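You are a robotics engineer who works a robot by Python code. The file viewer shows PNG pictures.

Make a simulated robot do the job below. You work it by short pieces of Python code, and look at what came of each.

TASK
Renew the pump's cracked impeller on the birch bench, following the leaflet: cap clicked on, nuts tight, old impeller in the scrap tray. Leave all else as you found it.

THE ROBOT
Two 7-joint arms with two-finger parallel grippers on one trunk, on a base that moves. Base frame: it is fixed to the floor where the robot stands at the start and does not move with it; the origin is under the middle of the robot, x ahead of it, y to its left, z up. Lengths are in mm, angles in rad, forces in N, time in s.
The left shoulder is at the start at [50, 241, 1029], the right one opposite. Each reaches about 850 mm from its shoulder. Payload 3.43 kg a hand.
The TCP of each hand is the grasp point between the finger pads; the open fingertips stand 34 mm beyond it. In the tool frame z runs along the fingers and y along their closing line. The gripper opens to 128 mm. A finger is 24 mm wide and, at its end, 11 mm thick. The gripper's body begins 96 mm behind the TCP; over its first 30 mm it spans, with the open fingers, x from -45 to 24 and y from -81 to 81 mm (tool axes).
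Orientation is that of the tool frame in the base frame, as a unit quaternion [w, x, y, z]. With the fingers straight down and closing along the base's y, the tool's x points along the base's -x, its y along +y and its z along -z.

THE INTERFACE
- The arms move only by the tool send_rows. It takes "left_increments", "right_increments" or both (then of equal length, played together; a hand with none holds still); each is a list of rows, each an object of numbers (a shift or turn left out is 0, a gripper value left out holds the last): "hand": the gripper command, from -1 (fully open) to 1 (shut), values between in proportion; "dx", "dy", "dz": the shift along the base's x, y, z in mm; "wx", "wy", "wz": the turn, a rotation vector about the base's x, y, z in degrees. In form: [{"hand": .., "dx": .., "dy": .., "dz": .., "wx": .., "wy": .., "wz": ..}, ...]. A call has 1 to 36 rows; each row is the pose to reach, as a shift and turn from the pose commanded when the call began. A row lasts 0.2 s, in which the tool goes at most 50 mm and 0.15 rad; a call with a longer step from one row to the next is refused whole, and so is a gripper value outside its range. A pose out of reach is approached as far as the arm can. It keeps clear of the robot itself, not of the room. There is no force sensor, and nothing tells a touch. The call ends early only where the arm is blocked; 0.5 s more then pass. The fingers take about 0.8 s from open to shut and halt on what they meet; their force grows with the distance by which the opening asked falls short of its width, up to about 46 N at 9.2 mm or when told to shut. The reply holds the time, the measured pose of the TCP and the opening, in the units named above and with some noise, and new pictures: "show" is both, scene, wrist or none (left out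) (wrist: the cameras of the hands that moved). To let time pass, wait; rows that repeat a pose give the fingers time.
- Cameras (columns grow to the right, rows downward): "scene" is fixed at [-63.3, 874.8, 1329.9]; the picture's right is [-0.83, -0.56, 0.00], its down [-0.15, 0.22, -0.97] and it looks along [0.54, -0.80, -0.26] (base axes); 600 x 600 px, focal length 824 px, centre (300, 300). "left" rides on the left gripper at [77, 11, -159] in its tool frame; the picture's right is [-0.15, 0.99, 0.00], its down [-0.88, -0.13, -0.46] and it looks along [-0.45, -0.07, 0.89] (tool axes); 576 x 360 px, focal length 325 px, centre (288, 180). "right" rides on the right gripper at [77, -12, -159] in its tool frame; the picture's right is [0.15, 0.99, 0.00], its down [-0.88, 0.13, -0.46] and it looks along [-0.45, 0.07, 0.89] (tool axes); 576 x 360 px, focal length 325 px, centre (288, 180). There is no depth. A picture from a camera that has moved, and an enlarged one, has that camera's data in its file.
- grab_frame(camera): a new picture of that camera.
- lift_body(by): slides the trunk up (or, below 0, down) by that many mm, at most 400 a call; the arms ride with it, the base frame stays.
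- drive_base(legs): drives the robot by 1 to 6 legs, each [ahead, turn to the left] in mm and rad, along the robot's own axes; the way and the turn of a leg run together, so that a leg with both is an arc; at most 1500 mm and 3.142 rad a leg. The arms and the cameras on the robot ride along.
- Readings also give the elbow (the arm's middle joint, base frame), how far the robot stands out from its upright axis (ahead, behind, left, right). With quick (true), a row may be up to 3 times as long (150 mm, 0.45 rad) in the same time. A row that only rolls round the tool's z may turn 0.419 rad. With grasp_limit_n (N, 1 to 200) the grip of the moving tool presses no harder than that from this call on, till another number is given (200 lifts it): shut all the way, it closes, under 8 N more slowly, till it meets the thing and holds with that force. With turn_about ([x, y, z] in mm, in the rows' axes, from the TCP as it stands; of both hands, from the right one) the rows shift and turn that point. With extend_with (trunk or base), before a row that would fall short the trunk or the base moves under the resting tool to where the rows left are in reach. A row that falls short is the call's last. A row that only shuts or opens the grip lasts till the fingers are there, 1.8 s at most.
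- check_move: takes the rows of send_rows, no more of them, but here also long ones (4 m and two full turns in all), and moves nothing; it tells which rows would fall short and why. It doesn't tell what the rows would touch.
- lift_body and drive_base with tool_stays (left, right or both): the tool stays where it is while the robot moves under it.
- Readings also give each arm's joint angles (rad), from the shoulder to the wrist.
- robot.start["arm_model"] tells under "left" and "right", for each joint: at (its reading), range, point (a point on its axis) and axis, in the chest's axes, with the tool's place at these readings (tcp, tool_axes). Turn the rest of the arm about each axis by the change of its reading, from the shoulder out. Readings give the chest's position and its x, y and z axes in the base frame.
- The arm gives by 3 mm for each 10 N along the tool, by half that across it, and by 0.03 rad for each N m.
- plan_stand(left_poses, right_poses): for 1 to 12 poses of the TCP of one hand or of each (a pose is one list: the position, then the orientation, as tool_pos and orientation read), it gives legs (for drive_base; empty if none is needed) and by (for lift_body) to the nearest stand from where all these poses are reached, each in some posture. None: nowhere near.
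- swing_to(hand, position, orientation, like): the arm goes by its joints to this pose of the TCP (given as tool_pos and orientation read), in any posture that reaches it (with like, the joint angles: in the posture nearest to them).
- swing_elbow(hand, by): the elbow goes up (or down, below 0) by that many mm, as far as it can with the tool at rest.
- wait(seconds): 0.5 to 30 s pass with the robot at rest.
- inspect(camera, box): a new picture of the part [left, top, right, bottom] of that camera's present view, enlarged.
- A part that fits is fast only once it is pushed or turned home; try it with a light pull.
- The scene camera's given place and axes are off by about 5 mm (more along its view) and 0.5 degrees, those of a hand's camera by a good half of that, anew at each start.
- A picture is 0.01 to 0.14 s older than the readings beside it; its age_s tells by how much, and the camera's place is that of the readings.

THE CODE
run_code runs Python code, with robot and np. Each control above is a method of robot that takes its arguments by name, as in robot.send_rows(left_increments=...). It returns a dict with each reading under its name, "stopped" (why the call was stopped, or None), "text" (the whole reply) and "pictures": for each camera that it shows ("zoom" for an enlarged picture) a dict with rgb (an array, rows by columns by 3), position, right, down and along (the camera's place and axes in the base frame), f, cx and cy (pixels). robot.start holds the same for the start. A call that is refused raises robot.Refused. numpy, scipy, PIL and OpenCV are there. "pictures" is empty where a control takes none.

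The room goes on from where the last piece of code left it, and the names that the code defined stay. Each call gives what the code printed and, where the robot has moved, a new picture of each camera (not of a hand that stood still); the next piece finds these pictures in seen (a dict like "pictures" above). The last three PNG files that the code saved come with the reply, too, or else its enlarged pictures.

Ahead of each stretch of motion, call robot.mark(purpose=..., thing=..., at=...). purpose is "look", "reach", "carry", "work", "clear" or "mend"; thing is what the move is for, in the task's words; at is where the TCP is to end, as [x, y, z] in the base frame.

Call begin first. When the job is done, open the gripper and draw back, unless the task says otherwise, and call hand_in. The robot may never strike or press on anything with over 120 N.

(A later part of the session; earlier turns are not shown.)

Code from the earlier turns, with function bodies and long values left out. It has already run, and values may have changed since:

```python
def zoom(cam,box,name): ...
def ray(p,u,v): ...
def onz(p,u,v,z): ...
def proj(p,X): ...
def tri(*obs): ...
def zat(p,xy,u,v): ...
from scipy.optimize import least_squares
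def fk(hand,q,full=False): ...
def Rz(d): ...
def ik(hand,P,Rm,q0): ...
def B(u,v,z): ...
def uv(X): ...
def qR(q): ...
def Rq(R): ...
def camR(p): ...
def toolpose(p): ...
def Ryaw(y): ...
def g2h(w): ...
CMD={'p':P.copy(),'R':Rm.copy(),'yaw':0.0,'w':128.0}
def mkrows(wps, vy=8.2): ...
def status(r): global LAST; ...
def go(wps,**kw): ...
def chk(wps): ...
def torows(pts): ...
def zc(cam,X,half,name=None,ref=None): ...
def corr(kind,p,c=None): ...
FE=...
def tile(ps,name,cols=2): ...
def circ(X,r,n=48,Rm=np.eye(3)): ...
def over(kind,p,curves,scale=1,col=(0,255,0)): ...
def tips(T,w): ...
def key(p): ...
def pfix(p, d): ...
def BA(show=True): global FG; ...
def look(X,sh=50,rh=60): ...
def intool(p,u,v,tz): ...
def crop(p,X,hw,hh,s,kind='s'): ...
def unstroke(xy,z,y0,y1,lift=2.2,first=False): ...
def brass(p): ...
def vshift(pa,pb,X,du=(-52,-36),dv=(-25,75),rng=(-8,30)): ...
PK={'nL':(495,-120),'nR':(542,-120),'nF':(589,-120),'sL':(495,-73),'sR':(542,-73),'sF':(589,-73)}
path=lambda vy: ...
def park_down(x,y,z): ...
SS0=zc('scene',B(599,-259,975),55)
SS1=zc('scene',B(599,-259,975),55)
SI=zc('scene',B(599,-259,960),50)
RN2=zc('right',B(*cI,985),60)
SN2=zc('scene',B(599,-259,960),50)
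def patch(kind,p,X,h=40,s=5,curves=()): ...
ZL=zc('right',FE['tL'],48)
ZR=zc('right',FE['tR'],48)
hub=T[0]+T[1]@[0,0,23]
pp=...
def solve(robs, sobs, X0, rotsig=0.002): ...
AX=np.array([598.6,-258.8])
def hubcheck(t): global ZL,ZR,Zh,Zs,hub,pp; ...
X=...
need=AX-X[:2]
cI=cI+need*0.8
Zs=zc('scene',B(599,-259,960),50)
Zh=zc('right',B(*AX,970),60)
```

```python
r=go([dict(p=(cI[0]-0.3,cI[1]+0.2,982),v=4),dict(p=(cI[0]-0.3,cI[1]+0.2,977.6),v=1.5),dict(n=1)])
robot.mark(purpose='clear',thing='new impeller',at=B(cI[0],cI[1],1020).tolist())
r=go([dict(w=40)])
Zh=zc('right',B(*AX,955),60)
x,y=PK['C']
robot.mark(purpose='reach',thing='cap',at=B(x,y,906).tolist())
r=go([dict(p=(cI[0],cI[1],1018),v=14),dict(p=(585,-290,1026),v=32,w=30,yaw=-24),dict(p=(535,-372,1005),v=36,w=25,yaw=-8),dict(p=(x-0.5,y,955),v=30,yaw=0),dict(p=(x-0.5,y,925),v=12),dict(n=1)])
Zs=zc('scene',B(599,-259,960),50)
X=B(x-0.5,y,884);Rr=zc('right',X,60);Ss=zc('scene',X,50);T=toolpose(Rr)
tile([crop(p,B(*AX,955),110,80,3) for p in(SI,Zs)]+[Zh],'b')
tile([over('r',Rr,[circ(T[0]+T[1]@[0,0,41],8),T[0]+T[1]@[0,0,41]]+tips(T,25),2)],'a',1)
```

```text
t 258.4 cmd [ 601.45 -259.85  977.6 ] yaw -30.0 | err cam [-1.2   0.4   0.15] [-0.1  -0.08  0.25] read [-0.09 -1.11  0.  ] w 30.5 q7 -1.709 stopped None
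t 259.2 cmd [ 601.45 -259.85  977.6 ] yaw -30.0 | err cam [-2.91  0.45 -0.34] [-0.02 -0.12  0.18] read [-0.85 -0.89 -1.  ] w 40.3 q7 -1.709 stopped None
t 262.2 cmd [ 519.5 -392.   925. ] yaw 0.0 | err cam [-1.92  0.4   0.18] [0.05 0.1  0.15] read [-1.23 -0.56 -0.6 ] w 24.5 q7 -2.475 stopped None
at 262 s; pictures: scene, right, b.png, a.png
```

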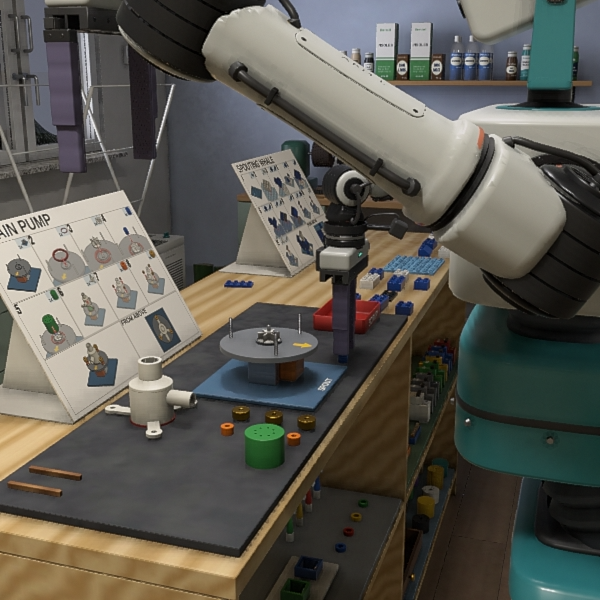

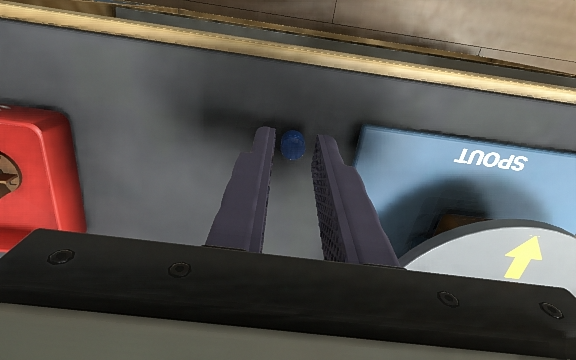

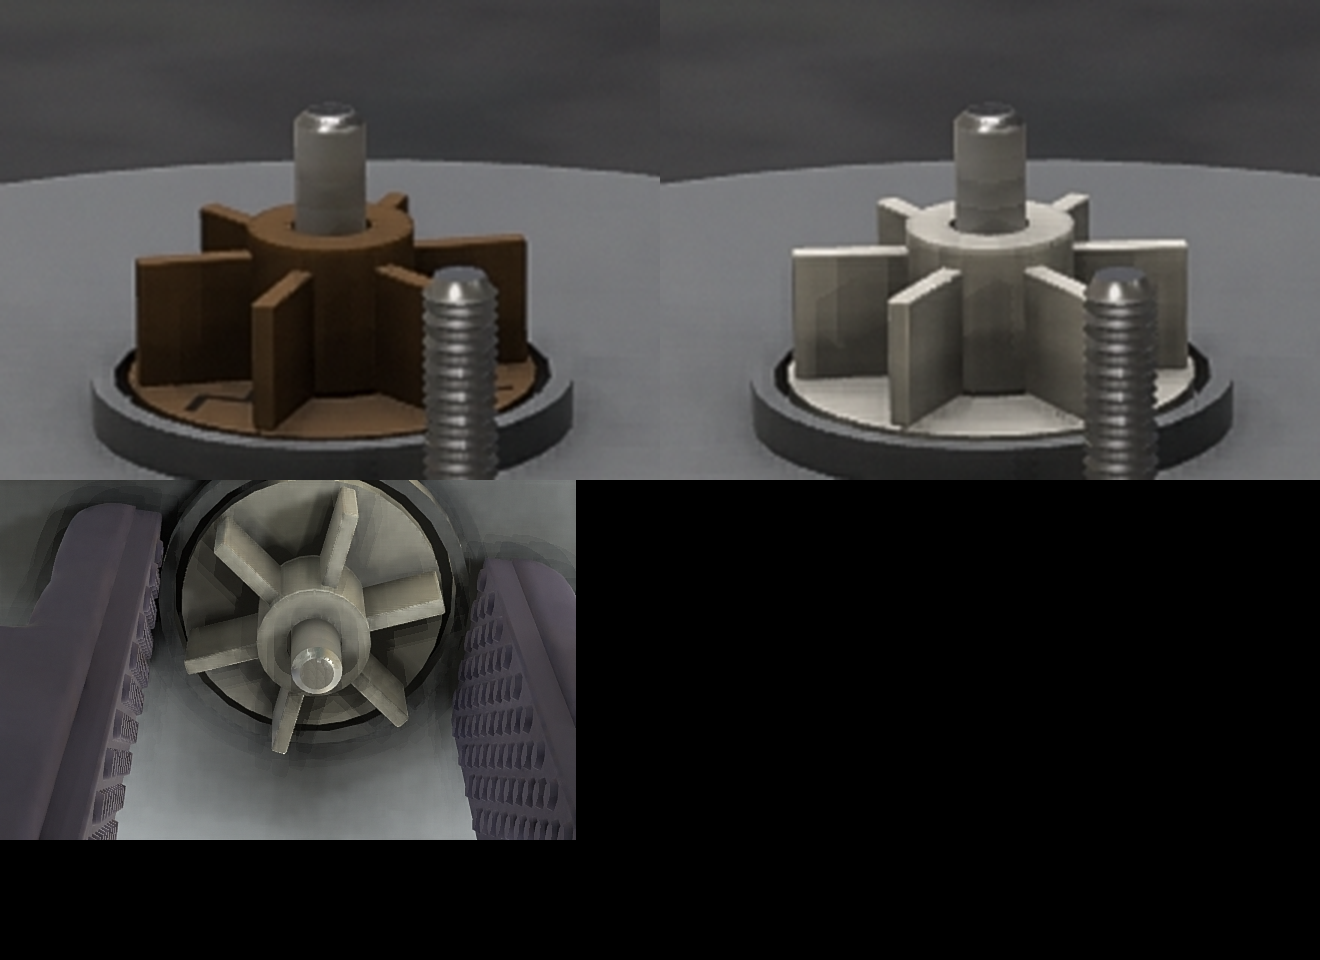

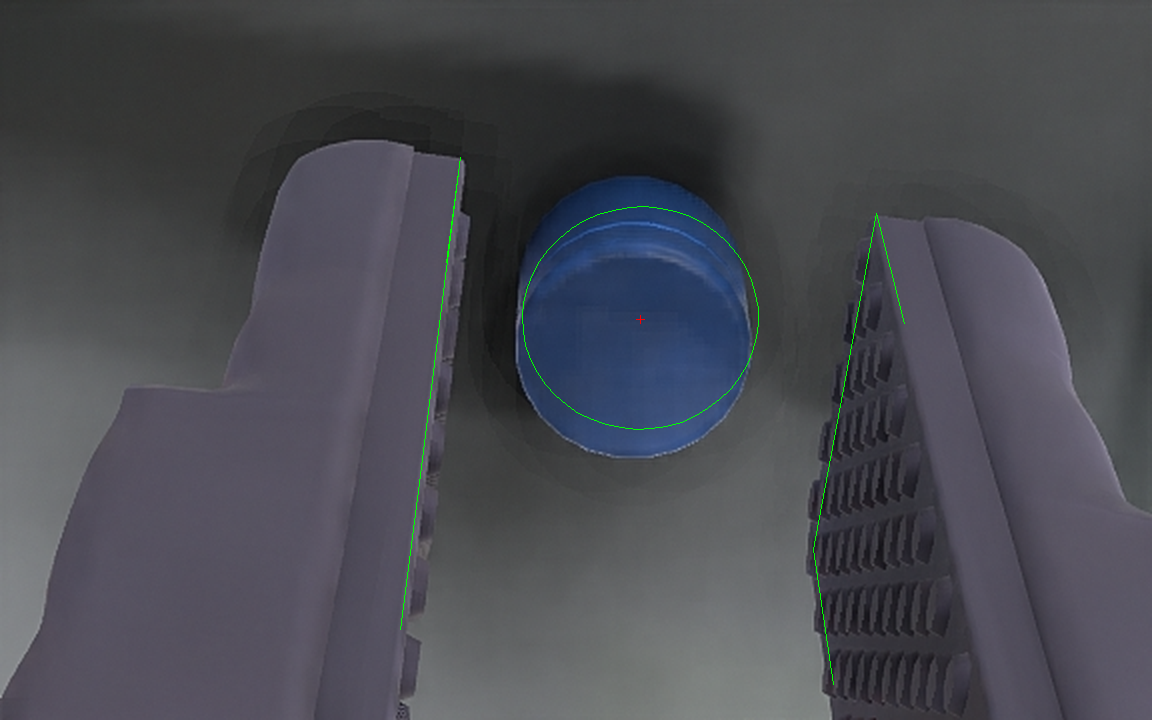

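```python
t=intool(Rr,317,174,41.2);off=uv(Ryaw(0)@[t[0],t[1],0]);print(t,off)
cK=np.array([x-0.5,y])+0.8*off[:2]
r=go([dict(p=(cK[0],cK[1],912),v=7),dict(p=(cK[0],cK[1],906.3),v=3),dict(n=1),dict(w=0)],grasp_limit_n=200)
RC3=zc('right',B(*cK,884),60)
robot.mark(purpose='carry',thing='cap',at=B(*AX,992).tolist())
cC=AX+[0.5,0]
r=go([dict(p=(cK[0],cK[1],935),v=15),dict(p=(528,-380,995),v=32,yaw=-16),dict(p=(565,-310,1028),v=30,yaw=-44),dict(p=(594,-266,1024),v=28,yaw=-62),dict(p=(cC[0],cC[1],1016),v=10,yaw=-70),dict(p=(cC[0],cC[1],1006.5),v=4),dict(n=2)])
def heldcheck(t,rad,studs=('tL','tF'),tgt=None,h=66,s=3):
    global pp,ZL,ZR,Zh,Zs,hub,ST
    ST=studs;tgt=AX if tgt is None else tgt
    ZL=zc('right',FE[studs[0]],48);ZR=zc('right',FE[studs[1]],48);T=toolpose(ZL);hub=T[0]+T[1]@np.array(t)
    Zh=zc('right',hub,60);Zs=zc('scene',B(*tgt,965),50);ln=[B(*tgt,940),B(*tgt,1000)]
    pp=[patch('r',ZL,FE[studs[0]],curves=[circ(FE[studs[0]],2)]),patch('r',ZR,FE[studs[1]],curves=[circ(FE[studs[1]],2)]),patch('r',Zh,hub,h=h,s=s,curves=[circ(hub,rad)]),
    patch('s',Zs,hub,curves=[circ(hub,rad),ln]),patch('s',Zs,B(*tgt,968),h=100,s=2,curves=[ln])]
    tile([a for a,b in pp],'a',3)
heldcheck([0,0,22.3],8,h=100,s=2)
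```

```text
[-2.16 -0.12 41.2 ] [ 2.16 -0.12  0.  ]
t 264.0 cmd [ 521.23 -392.1   906.3 ] yaw 0.0 | err cam [-0.65  0.05  0.16] [0.14 0.13 0.22] read [-1.93 -0.87 -0.5 ] w 14.7 q7 -2.477 stopped None
t 267.7 cmd [ 599.1 -258.8 1006.5] yaw -70.0 | err cam [-1.06 -0.51  0.33] [-0.09 -0.03  0.25] read [ 0.26 -1.18 -0.9 ] w 14.7 q7 -1.016 stopped None
at 268 s; pictures: scene, right, a.png
```

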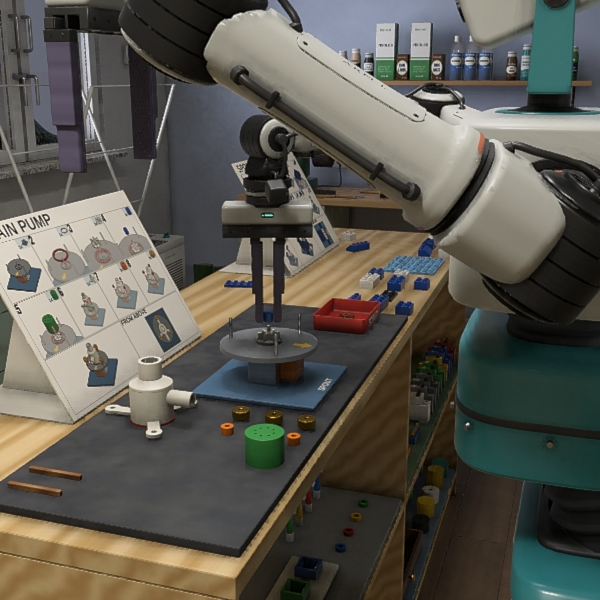

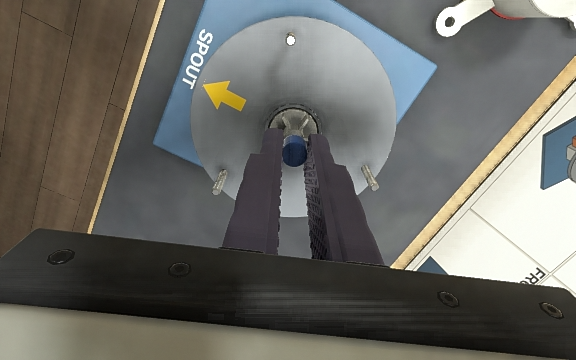

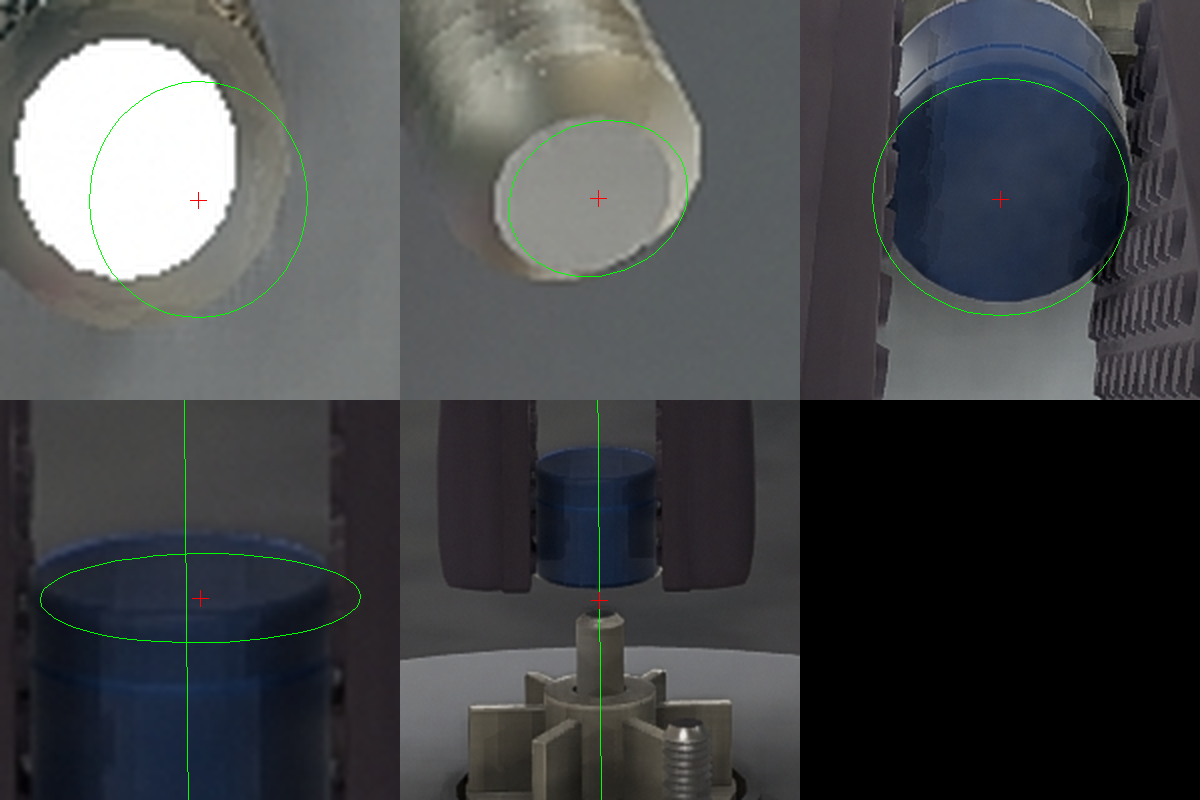

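```python
def fin(a,b,c,d):
    return solve([(ZL,FE[ST[0]],*pp[0][1](*a)),(ZR,FE[ST[1]],*pp[1][1](*b)),(Zh,None,*pp[2][1](*c))],[(Zs,*pp[3][1](*d))],hub)
X,P=fin((127,159),(184,196),(203,184),(181,174))
need=AX-X[:2];print('need',need,'dz',X[2]-970.4)
```

```text
tool [ 599.36 -259.53 1005.18] vs cmd [ 0.26 -0.73 -1.32] point [ 598.31 -257.39  986.29] in tool [ 2.4  -0.24 18.89] res [ 0.8 -0.  -1.   0.   0.2  0.   0.2  0. ]
need [ 0.29 -1.41] dz 15.89106422064583
at 268 s; pictures: none, as the robot has not moved
```

```python
def solve(robs,sobs,X0,tz=None,rotsig=0.002):
    def f(x):
        res=[]
        for p,K,u,v in robs: res+=list((proj(corr('r',pfix(p,x[:6])),x[6:9] if K is None else K)-[u,v])/(1.2 if K is None else 2.0))
        for p,u,v in sobs: res+=list((proj(corr('s',p),x[6:9])-[u,v])/0.6)
        P,Rm=toolpose(pfix(robs[0][0],x[:6]))
        if tz is not None: res+=[((Rm.T@(x[6:9]-P))[2]-tz)/0.5]
        return np.r_[res,x[:3]/rotsig,x[3:6]/1.0]
    s=least_squares(f,np.r_[np.zeros(6),X0],x_scale='jac')
    P,Rm=toolpose(pfix(robs[0][0],s.x[:6]))
    print('tool',uv(P),'vs cmd',uv(P-CMD['p']),'point',uv(s.x[6:9]),'in tool',Rm.T@(s.x[6:9]-P),'res',np.round(s.fun[:-6],1))
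    return uv(s.x[6:9]),uv(P)
Z3=zc('right',FE['tR'],48);p3=patch('r',Z3,FE['tR'],curves=[circ(FE['tR'],2)])
tile([p3[0]],'a',1)
X,P=solve([(ZL,FE['tL'],*pp[0][1](127,159)),(ZR,FE['tF'],*pp[1][1](184,196)),(Zh,None,*pp[2][1](203,184))],[(Zs,*pp[3][1](181,174))],hub,tz=20.8)
print(AX-X[:2])
```

```text
tool [ 599.24 -259.42 1006.21] vs cmd [ 0.14 -0.62 -0.29] point [ 598.44 -257.73  986.11] in tool [ 1.89 -0.15 20.1 ] res [ 1.3  0.6 -1.6 -1.2  0.2  0.2  0.2  0.5 -1.4]
[ 0.16 -1.07]
at 268 s; pictures: a.png
```

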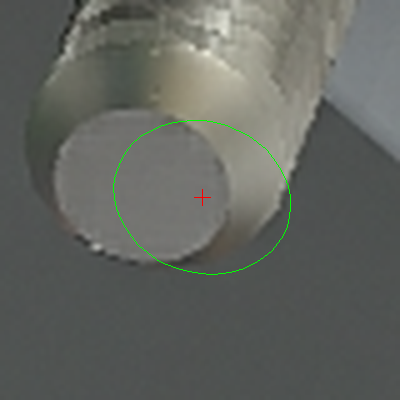

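```python
c0=np.mean([uv(FE[n]) for n in('tF','tL','tR')],0)
a0=np.mean([np.angle(np.exp(1j*(np.arctan2(*(uv(FE[n])-c0)[[1,0]])-np.radians(a)))) for n,a in(('tF',0),('tL',120),('tR',240))])
print(c0,np.degrees(a0))
for n,a in(('tF',0),('tL',120),('tR',240)): FE[n]=B(c0[0]+62*np.cos(a0+np.radians(a)),c0[1]+62*np.sin(a0+np.radians(a)),c0[2])
AX=c0[:2].copy()
X,P=solve([(ZL,FE['tL'],*pp[0][1](127,159)),(ZR,FE['tF'],*pp[1][1](184,196)),(Z3,FE['tR'],*p3[1](143,187)),(Zh,None,*pp[2][1](203,184))],[(Zs,*pp[3][1](181,174))],hub,tz=20.8)
need=AX-X[:2];print(need)
assert np.linalg.norm(need)<1.5
cC=cC+need
zseat=1006.5-(X[2]-970.4);print(zseat)
r=go([dict(p=(cC[0],cC[1],1003),n=2),dict(p=(cC[0],cC[1],995.5),v=1.5),dict(n=1)])
Zs1=zc('scene',B(*AX,965),50);Zh1=zc('right',B(*AX,975),60)
tile([crop(Zs1,B(*AX,965),100,100,3),Zh1],'b')
```

```text
[ 598.66 -258.66  971.01] -0.027883666149100785
tool [ 599.3  -259.51 1005.99] vs cmd [ 0.2  -0.71 -0.51] point [ 598.46 -257.75  986.08] in tool [ 1.96 -0.18 19.9 ] res [ 0.4  1.  -1.  -0.8  0.6 -1.   0.1  0.2  0.1  0.6 -1.8]
[ 0.21 -0.91]
990.8186557277363
t 269.4 cmd [ 599.31 -259.71  995.5 ] yaw -70.0 | err cam [-1.71 -0.13 -1.72] [-0.08  0.03  0.22] read [-1.72 -1.73 -1.6 ] w 14.7 q7 -1.014 stopped None
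at 269 s; pictures: scene, right, b.png
```

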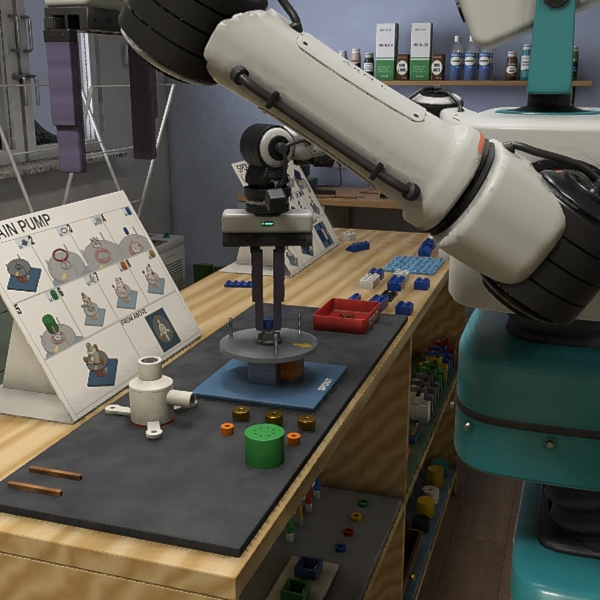

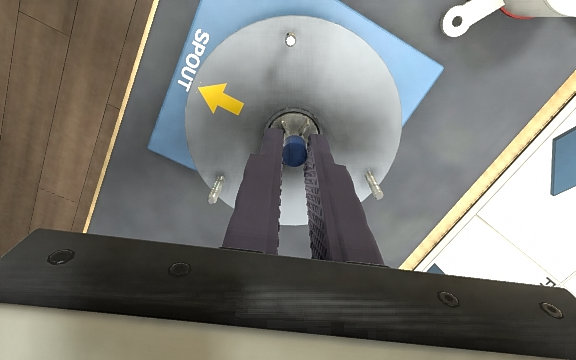

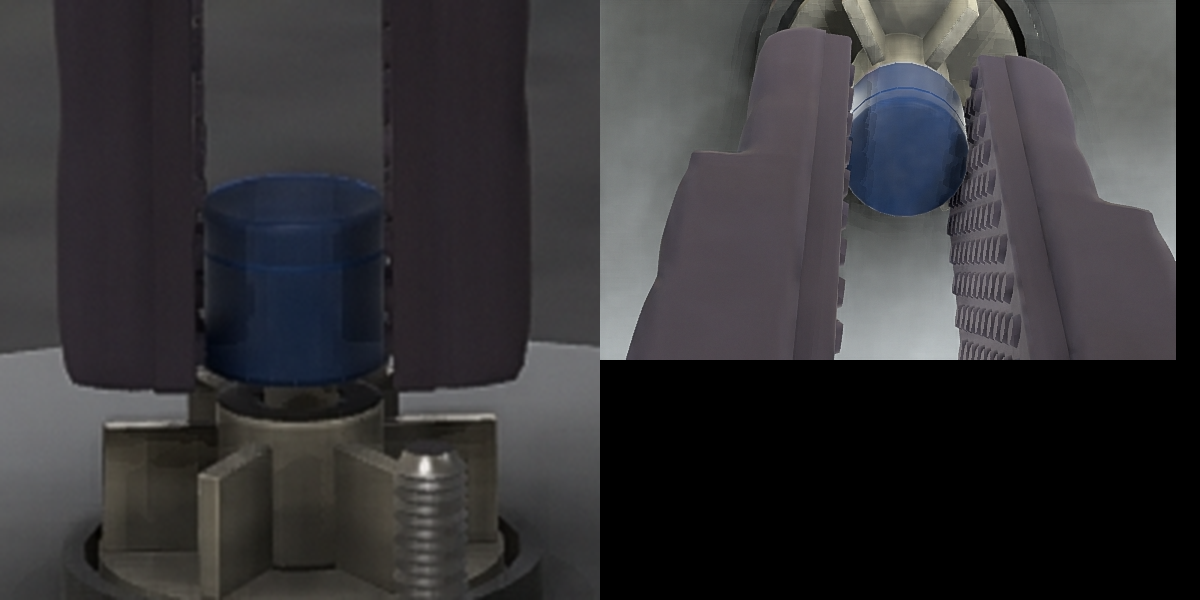

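```python
robot.mark(purpose='work',thing='cap',at=B(cC[0],cC[1],991).tolist())
r=go([dict(p=(cC[0]-0.2,cC[1]+0.2,984),v=1.5),dict(n=1)])
Zs2=zc('scene',B(*AX,965),50);Zh2=zc('right',B(*AX,975),60)
def ov(p):
    a=over('s',p,[circ(FE['cap'],8),circ(FE['cap']-[0,0,13.4],8)],3)
    u,v=np.round(proj(corr('s',p),B(*AX,962))*3).astype(int);return a[v-200:v+200,u-250:u+250]
tile([ov(Zs2),ov(SS1),Zh2],'b')
```

```text
t 271.3 cmd [ 599.11 -259.51  984.  ] yaw -70.0 | err cam [-0.09  0.68  8.17] [-0.23 -0.3   0.12] read [ 0.24 -1.6   8.1 ] w 14.7 q7 -1.009 stopped None
at 271 s; pictures: scene, b.png
```

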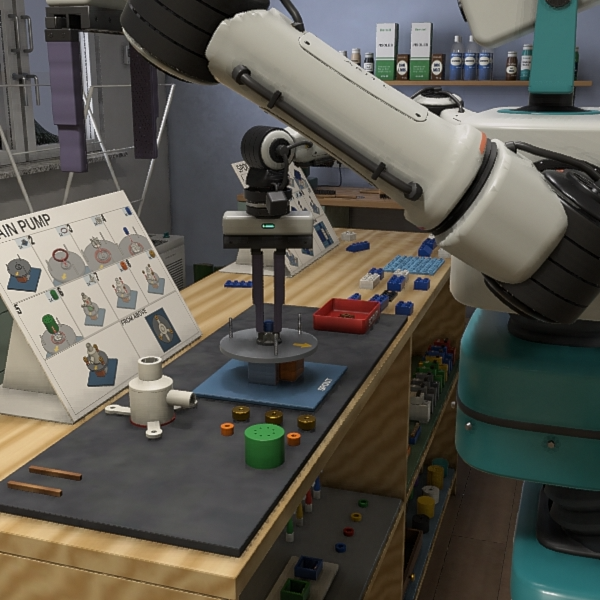

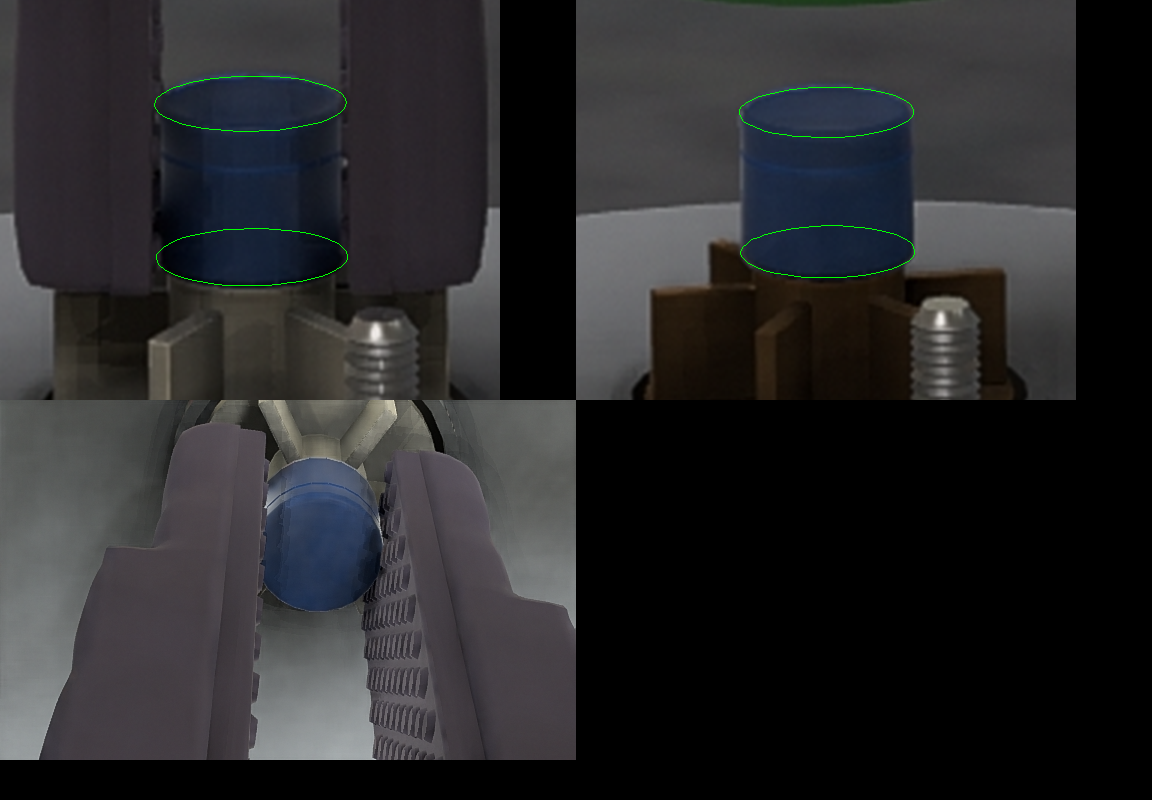

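```python
r=go([dict(p=(cC[0]-0.2,cC[1]+0.2,991),v=2.5),dict(p=(cC[0]-0.2,cC[1]+0.2,994.3),v=1.2),dict(n=2)])
Zs3=zc('scene',B(*AX,965),50);Zh3=zc('right',B(*AX,975),60)
tile([ov(Zs2),ov(Zs3),Zh2,Zh3],'b')
```

```text
t 273.0 cmd [ 599.11 -259.51  994.3 ] yaw -70.0 | err cam [ 0.91 -1.09 -1.95] [-0.07 -0.25  0.22] read [ 0.31 -1.73 -2.2 ] w 14.7 q7 -1.007 stopped None
at 273 s; pictures: scene, b.png
```

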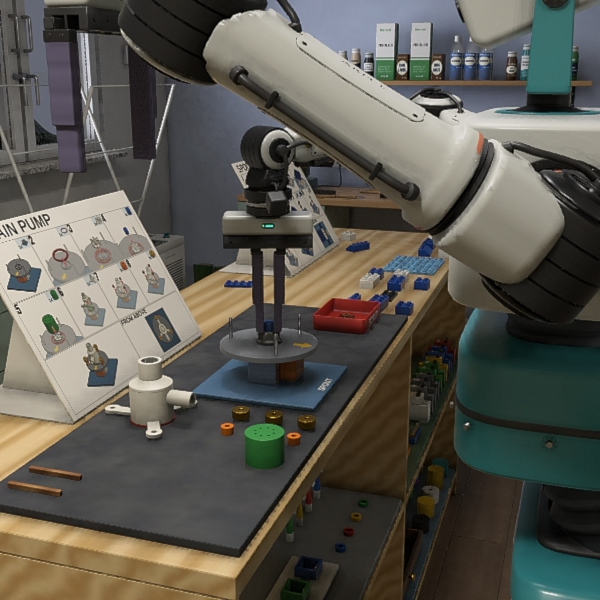

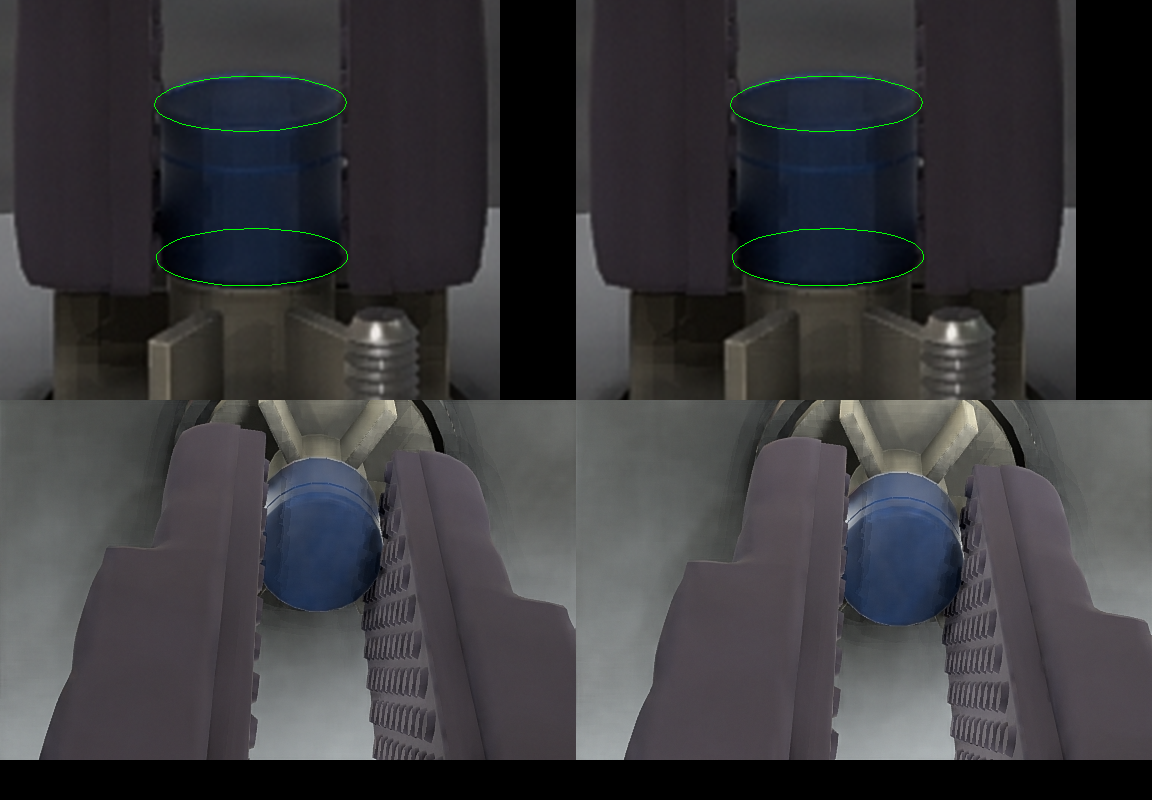

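```python
robot.mark(purpose='clear',thing='cap',at=B(*AX,1020).tolist())
r=go([dict(p=(cC[0]-0.2,cC[1]+0.2,992),w=26,now=True),dict(n=2)])
x,y=PK['S']
robot.mark(purpose='reach',thing='strainer',at=B(x,y,922.3).tolist())
r=go([dict(p=(cC[0],cC[1],1020),v=14),dict(p=(590,-235,1028),v=26,yaw=-62),dict(p=(545,-110,1015),v=30,yaw=-28,w=55),dict(p=(516,-28,980),v=32,yaw=-6,w=62),dict(p=(x,y,955),v=16,yaw=0),dict(p=(x,y,930),v=10),dict(p=(x,y,922.3),v=4),dict(n=1)])
Rr=zc('right',B(x-8,y,905),150);T=toolpose(Rr)
tile([over('r',Rr,[circ(T[0]+T[1]@[0,0,13.7],24.5),T[0]+T[1]@[0,0,13.7]]+tips(T,62),2)],'a',1)
```

```text
t 274.0 cmd [ 599.11 -259.51  992.  ] yaw -70.0 | err cam [-0.45  1.43 -1.17] [-0.07 -0.24  0.27] read [-0.5   0.17 -1.6 ] w 25.7 q7 -1.004 stopped None
t 278.4 cmd [512.  -15.  922.3] yaw 0.0 | err cam [ 2.19 -0.69  0.23] [-0.02  0.05 -0.1 ] read [ 1.78 -0.31 -0.8 ] w 61.9 q7 -1.557 stopped None
at 278 s; pictures: scene, right, a.png
```

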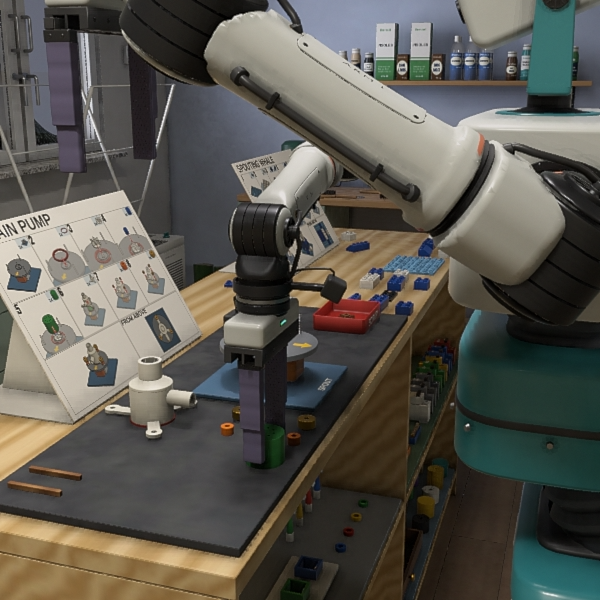

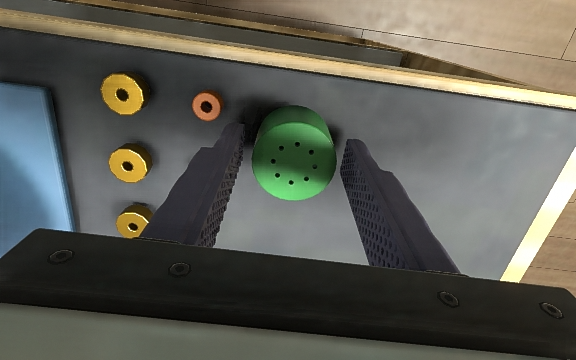

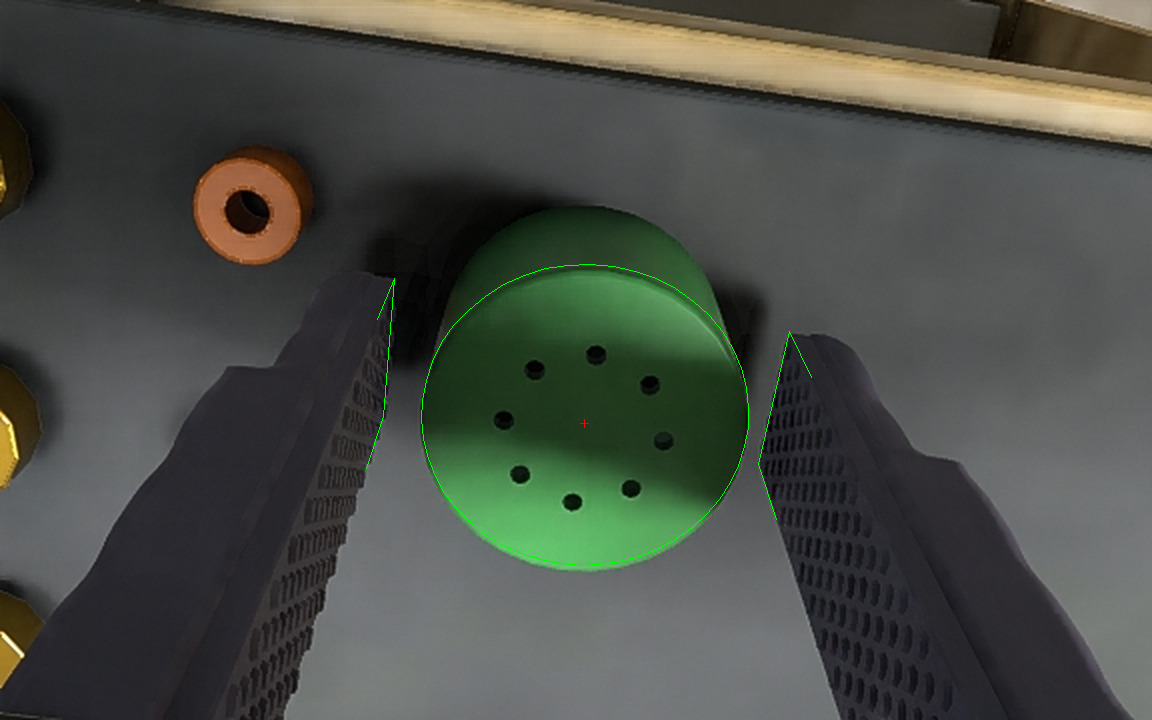

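```python
r=go([dict(w=0)],grasp_limit_n=20)
robot.mark(purpose='carry',thing='strainer',at=B(*AX,991).tolist())
cS=AX+[0,0]
r=go([dict(p=(x,y,950),v=14),dict(p=(520,-45,1005),v=34),dict(p=(560,-160,1042),v=40),dict(p=(594,-246,1042),v=32),dict(p=(cS[0],cS[1],1036),v=10),dict(n=1),dict(p=(cS[0],cS[1],1005),v=8),dict(p=(cS[0],cS[1],998.5),v=3),dict(n=1)])
ZL=zc('right',FE['tL'],48);ZR=zc('right',FE['tR'],48);T=toolpose(ZL);hub=T[0]+T[1]@[0,0,13.5]
Zh=zc('right',hub,60);Zs=zc('scene',B(*AX,965),50);ST=('tL','tR')
pp=[patch('r',ZL,FE['tL'],curves=[circ(FE['tL'],2)]),patch('r',ZR,FE['tR'],curves=[circ(FE['tR'],2)]),patch('r',Zh,hub,h=100,s=2,curves=[circ(hub,12)])]
tile([a for a,b in pp],'a',3)
tile([over('s',Zs,[circ(B(*AX,z),24.5) for z in(939.3,947)],2)[300:900]],'b',1)
```

```text
t 279.9 cmd [512.  -15.  922.3] yaw 0.0 | err cam [ 2.11 -0.66 -0.06] [-0.03  0.04 -0.1 ] read [ 1.69 -0.28 -1.1 ] w 48.3 q7 -1.557 stopped None
t 284.4 cmd [ 598.66 -258.66  998.5 ] yaw 0.0 | err cam [-0.46 -0.39 -1.09] [-0.01  0.07 -0.11] read [-1.01  0.01 -1.2 ] w 48.3 q7 -2.217 stopped None
at 284 s; pictures: scene, right, a.png, b.png
```

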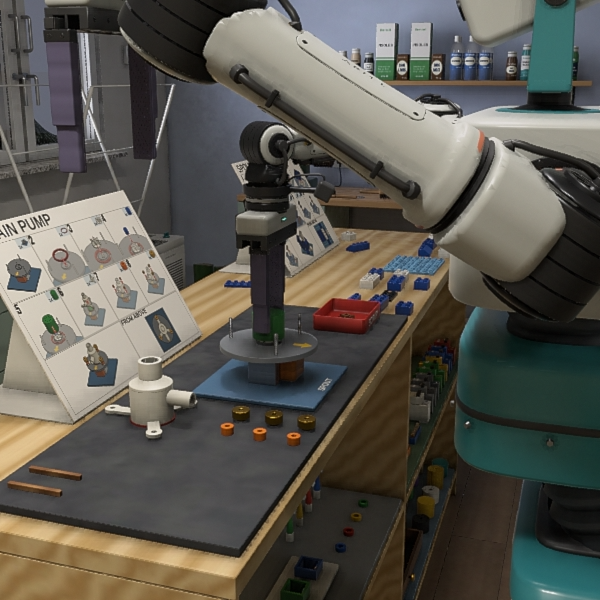

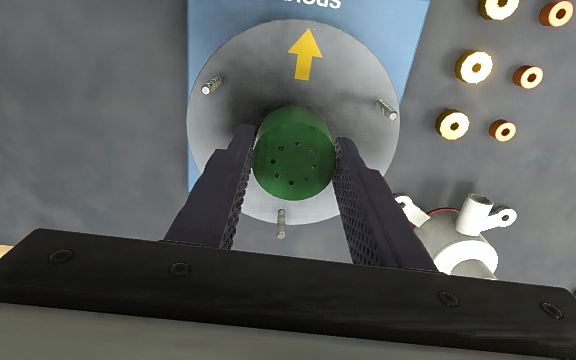

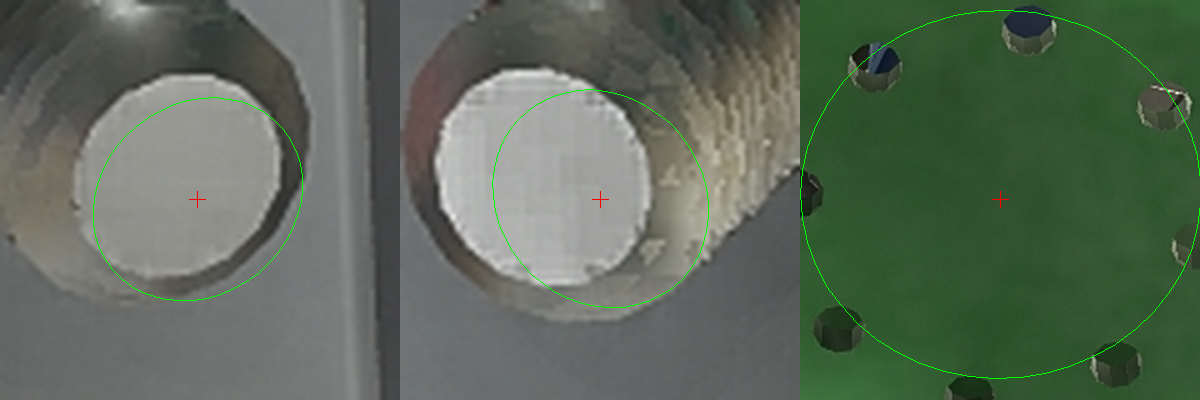

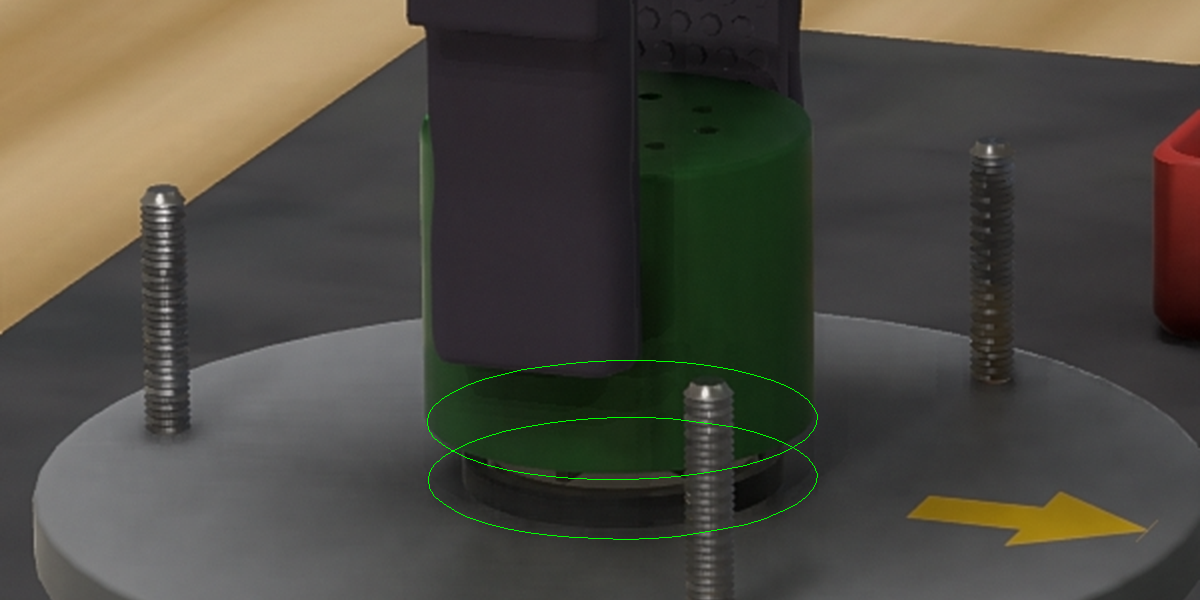

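```python
X,P=solve([(ZL,FE['tL'],*pp[0][1](177,175)),(ZR,FE['tR'],*pp[1][1](143,177)),(Zh,None,*pp[2][1](198.5,215))],[(Zs,308.5,212.5)],hub,tz=13.5)
need=AX-X[:2];print(need)
assert np.linalg.norm(need)<2
cS=cS+need*0.9
r=go([dict(p=(cS[0],cS[1],996.5),n=2),dict(p=(cS[0],cS[1],990),v=1.5),dict(n=1)])
Zs=zc('scene',B(599,-259,975),55)
tile([SS0,Zs],'b')
```

```text
tool [ 598.52 -258.32  997.57] vs cmd [-0.14  0.35 -0.93] point [ 598.96 -258.45  985.38] in tool [-0.44 -0.14 12.19] res [-1.5 -0.1  1.9 -0.1 -0.2 -0.1 -0.2  0.8 -2.6]
[-0.3  -0.21]
t 286.1 cmd [ 598.4  -258.85  990.  ] yaw 0.0 | err cam [-1.58  0.37 -0.46] [-0.03  0.11 -0.15] read [-0.62 -1.19 -0.5 ] w 48.3 q7 -2.217 stopped None
at 286 s; pictures: scene, right, b.png
```

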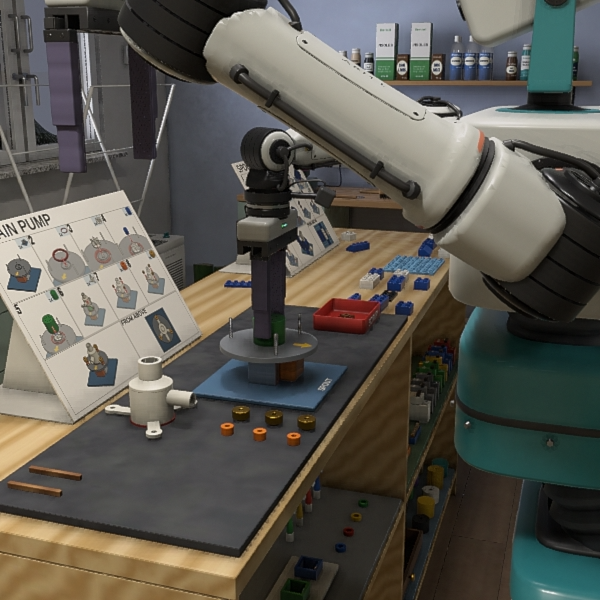

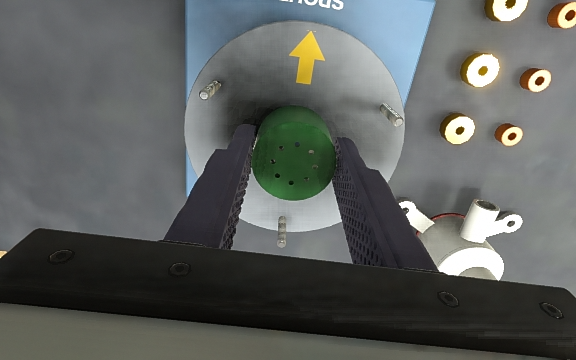

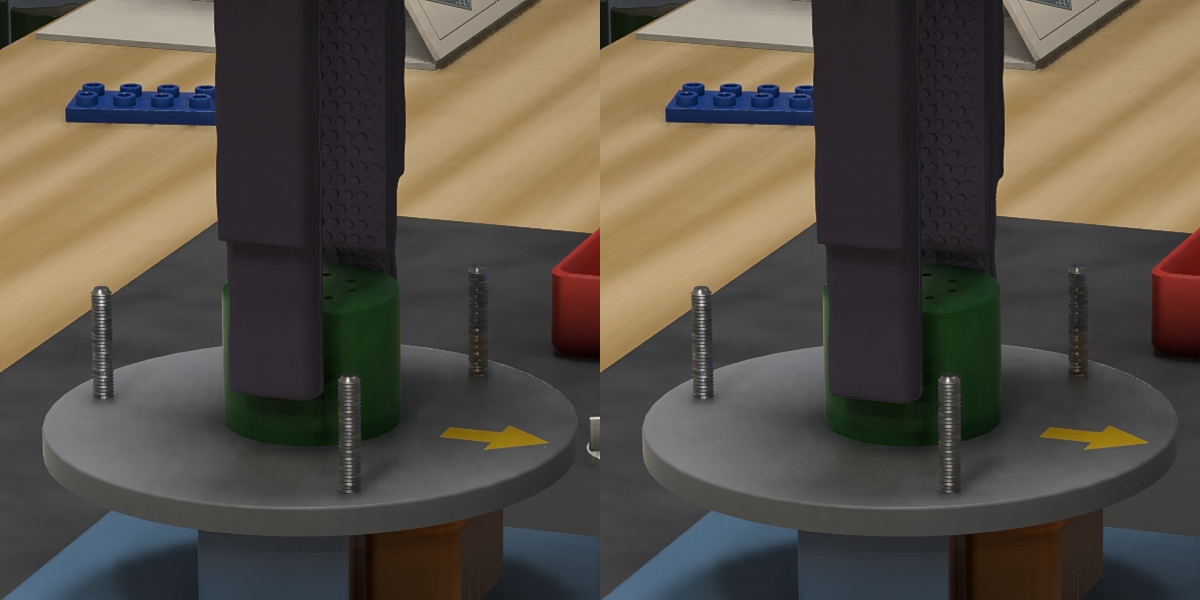

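```python
robot.mark(purpose='clear',thing='strainer',at=B(*AX,1025).tolist())
r=go([dict(w=62)])
robot.mark(purpose='reach',thing='housing',at=B(705,-85,931).tolist())
r=go([dict(p=(cS[0],cS[1],1020),v=15),dict(p=(615,-232,1032),v=32),dict(p=(688,-112,1022),v=38,w=74),dict(p=(705,-85,1000),v=22),dict(p=(705,-85,945),v=16),dict(p=(705,-85,931.3),v=5),dict(n=1)])
RH3=zc('right',B(690,-85,890),165);T=toolpose(RH3);Zs=zc('scene',B(599,-259,975),55)
tile([over('r',RH3,[circ(T[0]+T[1]@[0,0,-25],16.3)]+tips(T,74),2)],'a',1);tile([Zs],'b',1)
```

```text
t 286.9 cmd [ 598.4  -258.85  990.  ] yaw 0.0 | err cam [-1.59  0.37 -0.46] [-0.02  0.12 -0.15] read [-0.65 -1.29 -0.5 ] w 62.1 q7 -2.217 stopped None
t 290.6 cmd [705.  -85.  931.3] yaw 0.0 | err cam [-1.   -1.12  0.45] [-0.06 -0.2  -0.09] read [-0.18 -1.63  0.2 ] w 74.2 q7 -2.264 stopped None
at 291 s; pictures: scene, right, a.png, b.png
```

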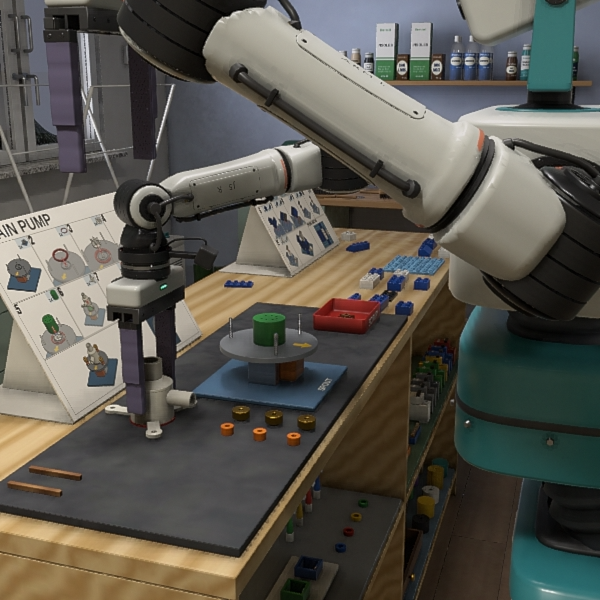

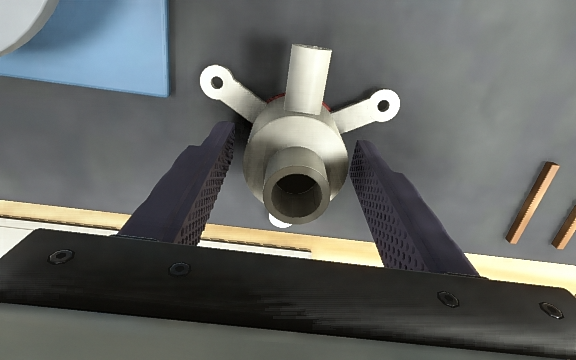

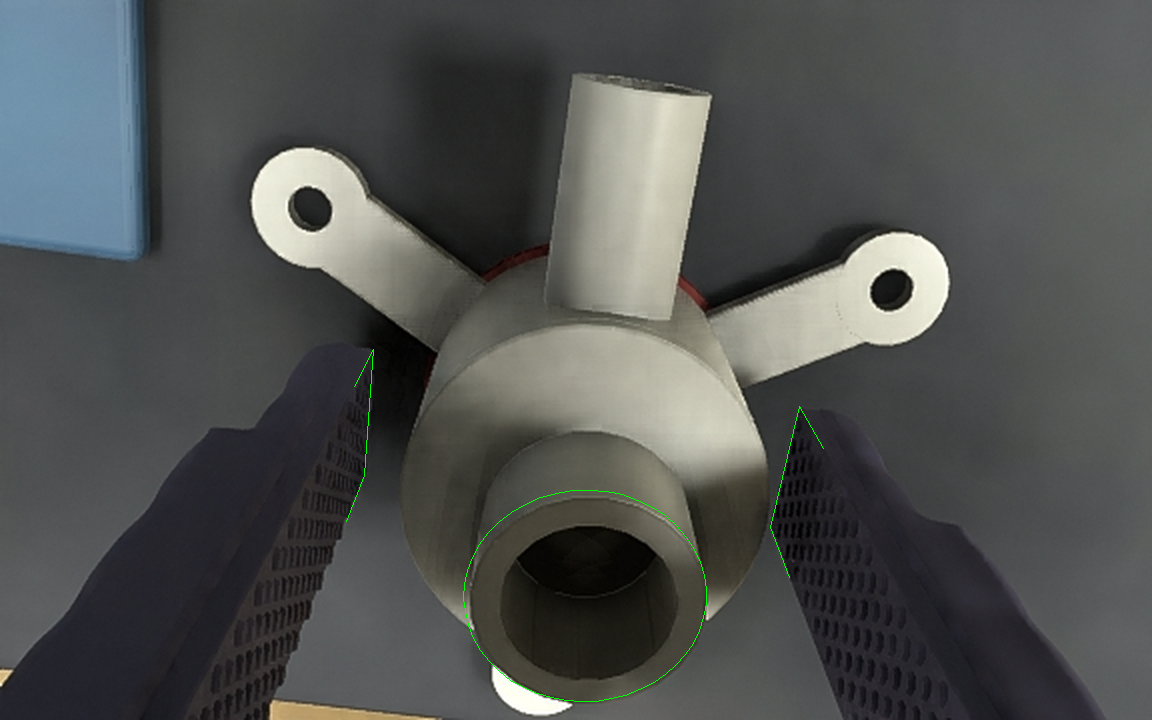

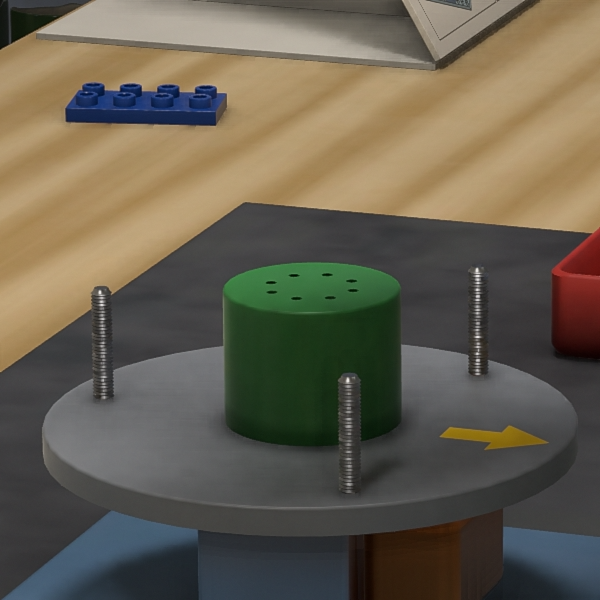

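```python
r=go([dict(p=(705.3,-84.6,931.3),w=0,now=True),dict(n=5)],grasp_limit_n=40)
robot.mark(purpose='carry',thing='housing',at=B(*AX,1000).tolist())
r=go([dict(p=(705.3,-84.6,936),v=3),dict(p=(705.3,-84.6,950),v=7)])
Sx2=zc('scene',B(705,-85,895),50)
tile([Sx2],'b',1)
```

```text
t 292.6 cmd [705.3 -84.6 931.3] yaw 0.0 | err cam [-0.4   0.2   1.78] [-0.07 -0.15 -0.1 ] read [ 1.05 -0.7   1.  ] w 58.0 q7 -2.265 stopped None
t 293.8 cmd [705.3 -84.6 950. ] yaw 0.0 | err cam [-0.12  0.07  0.47] [ 0.03 -0.12 -0.18] read [-0.05 -0.18 -0.6 ] w 58.0 q7 -2.265 stopped None
at 294 s; pictures: scene, right, b.png
```

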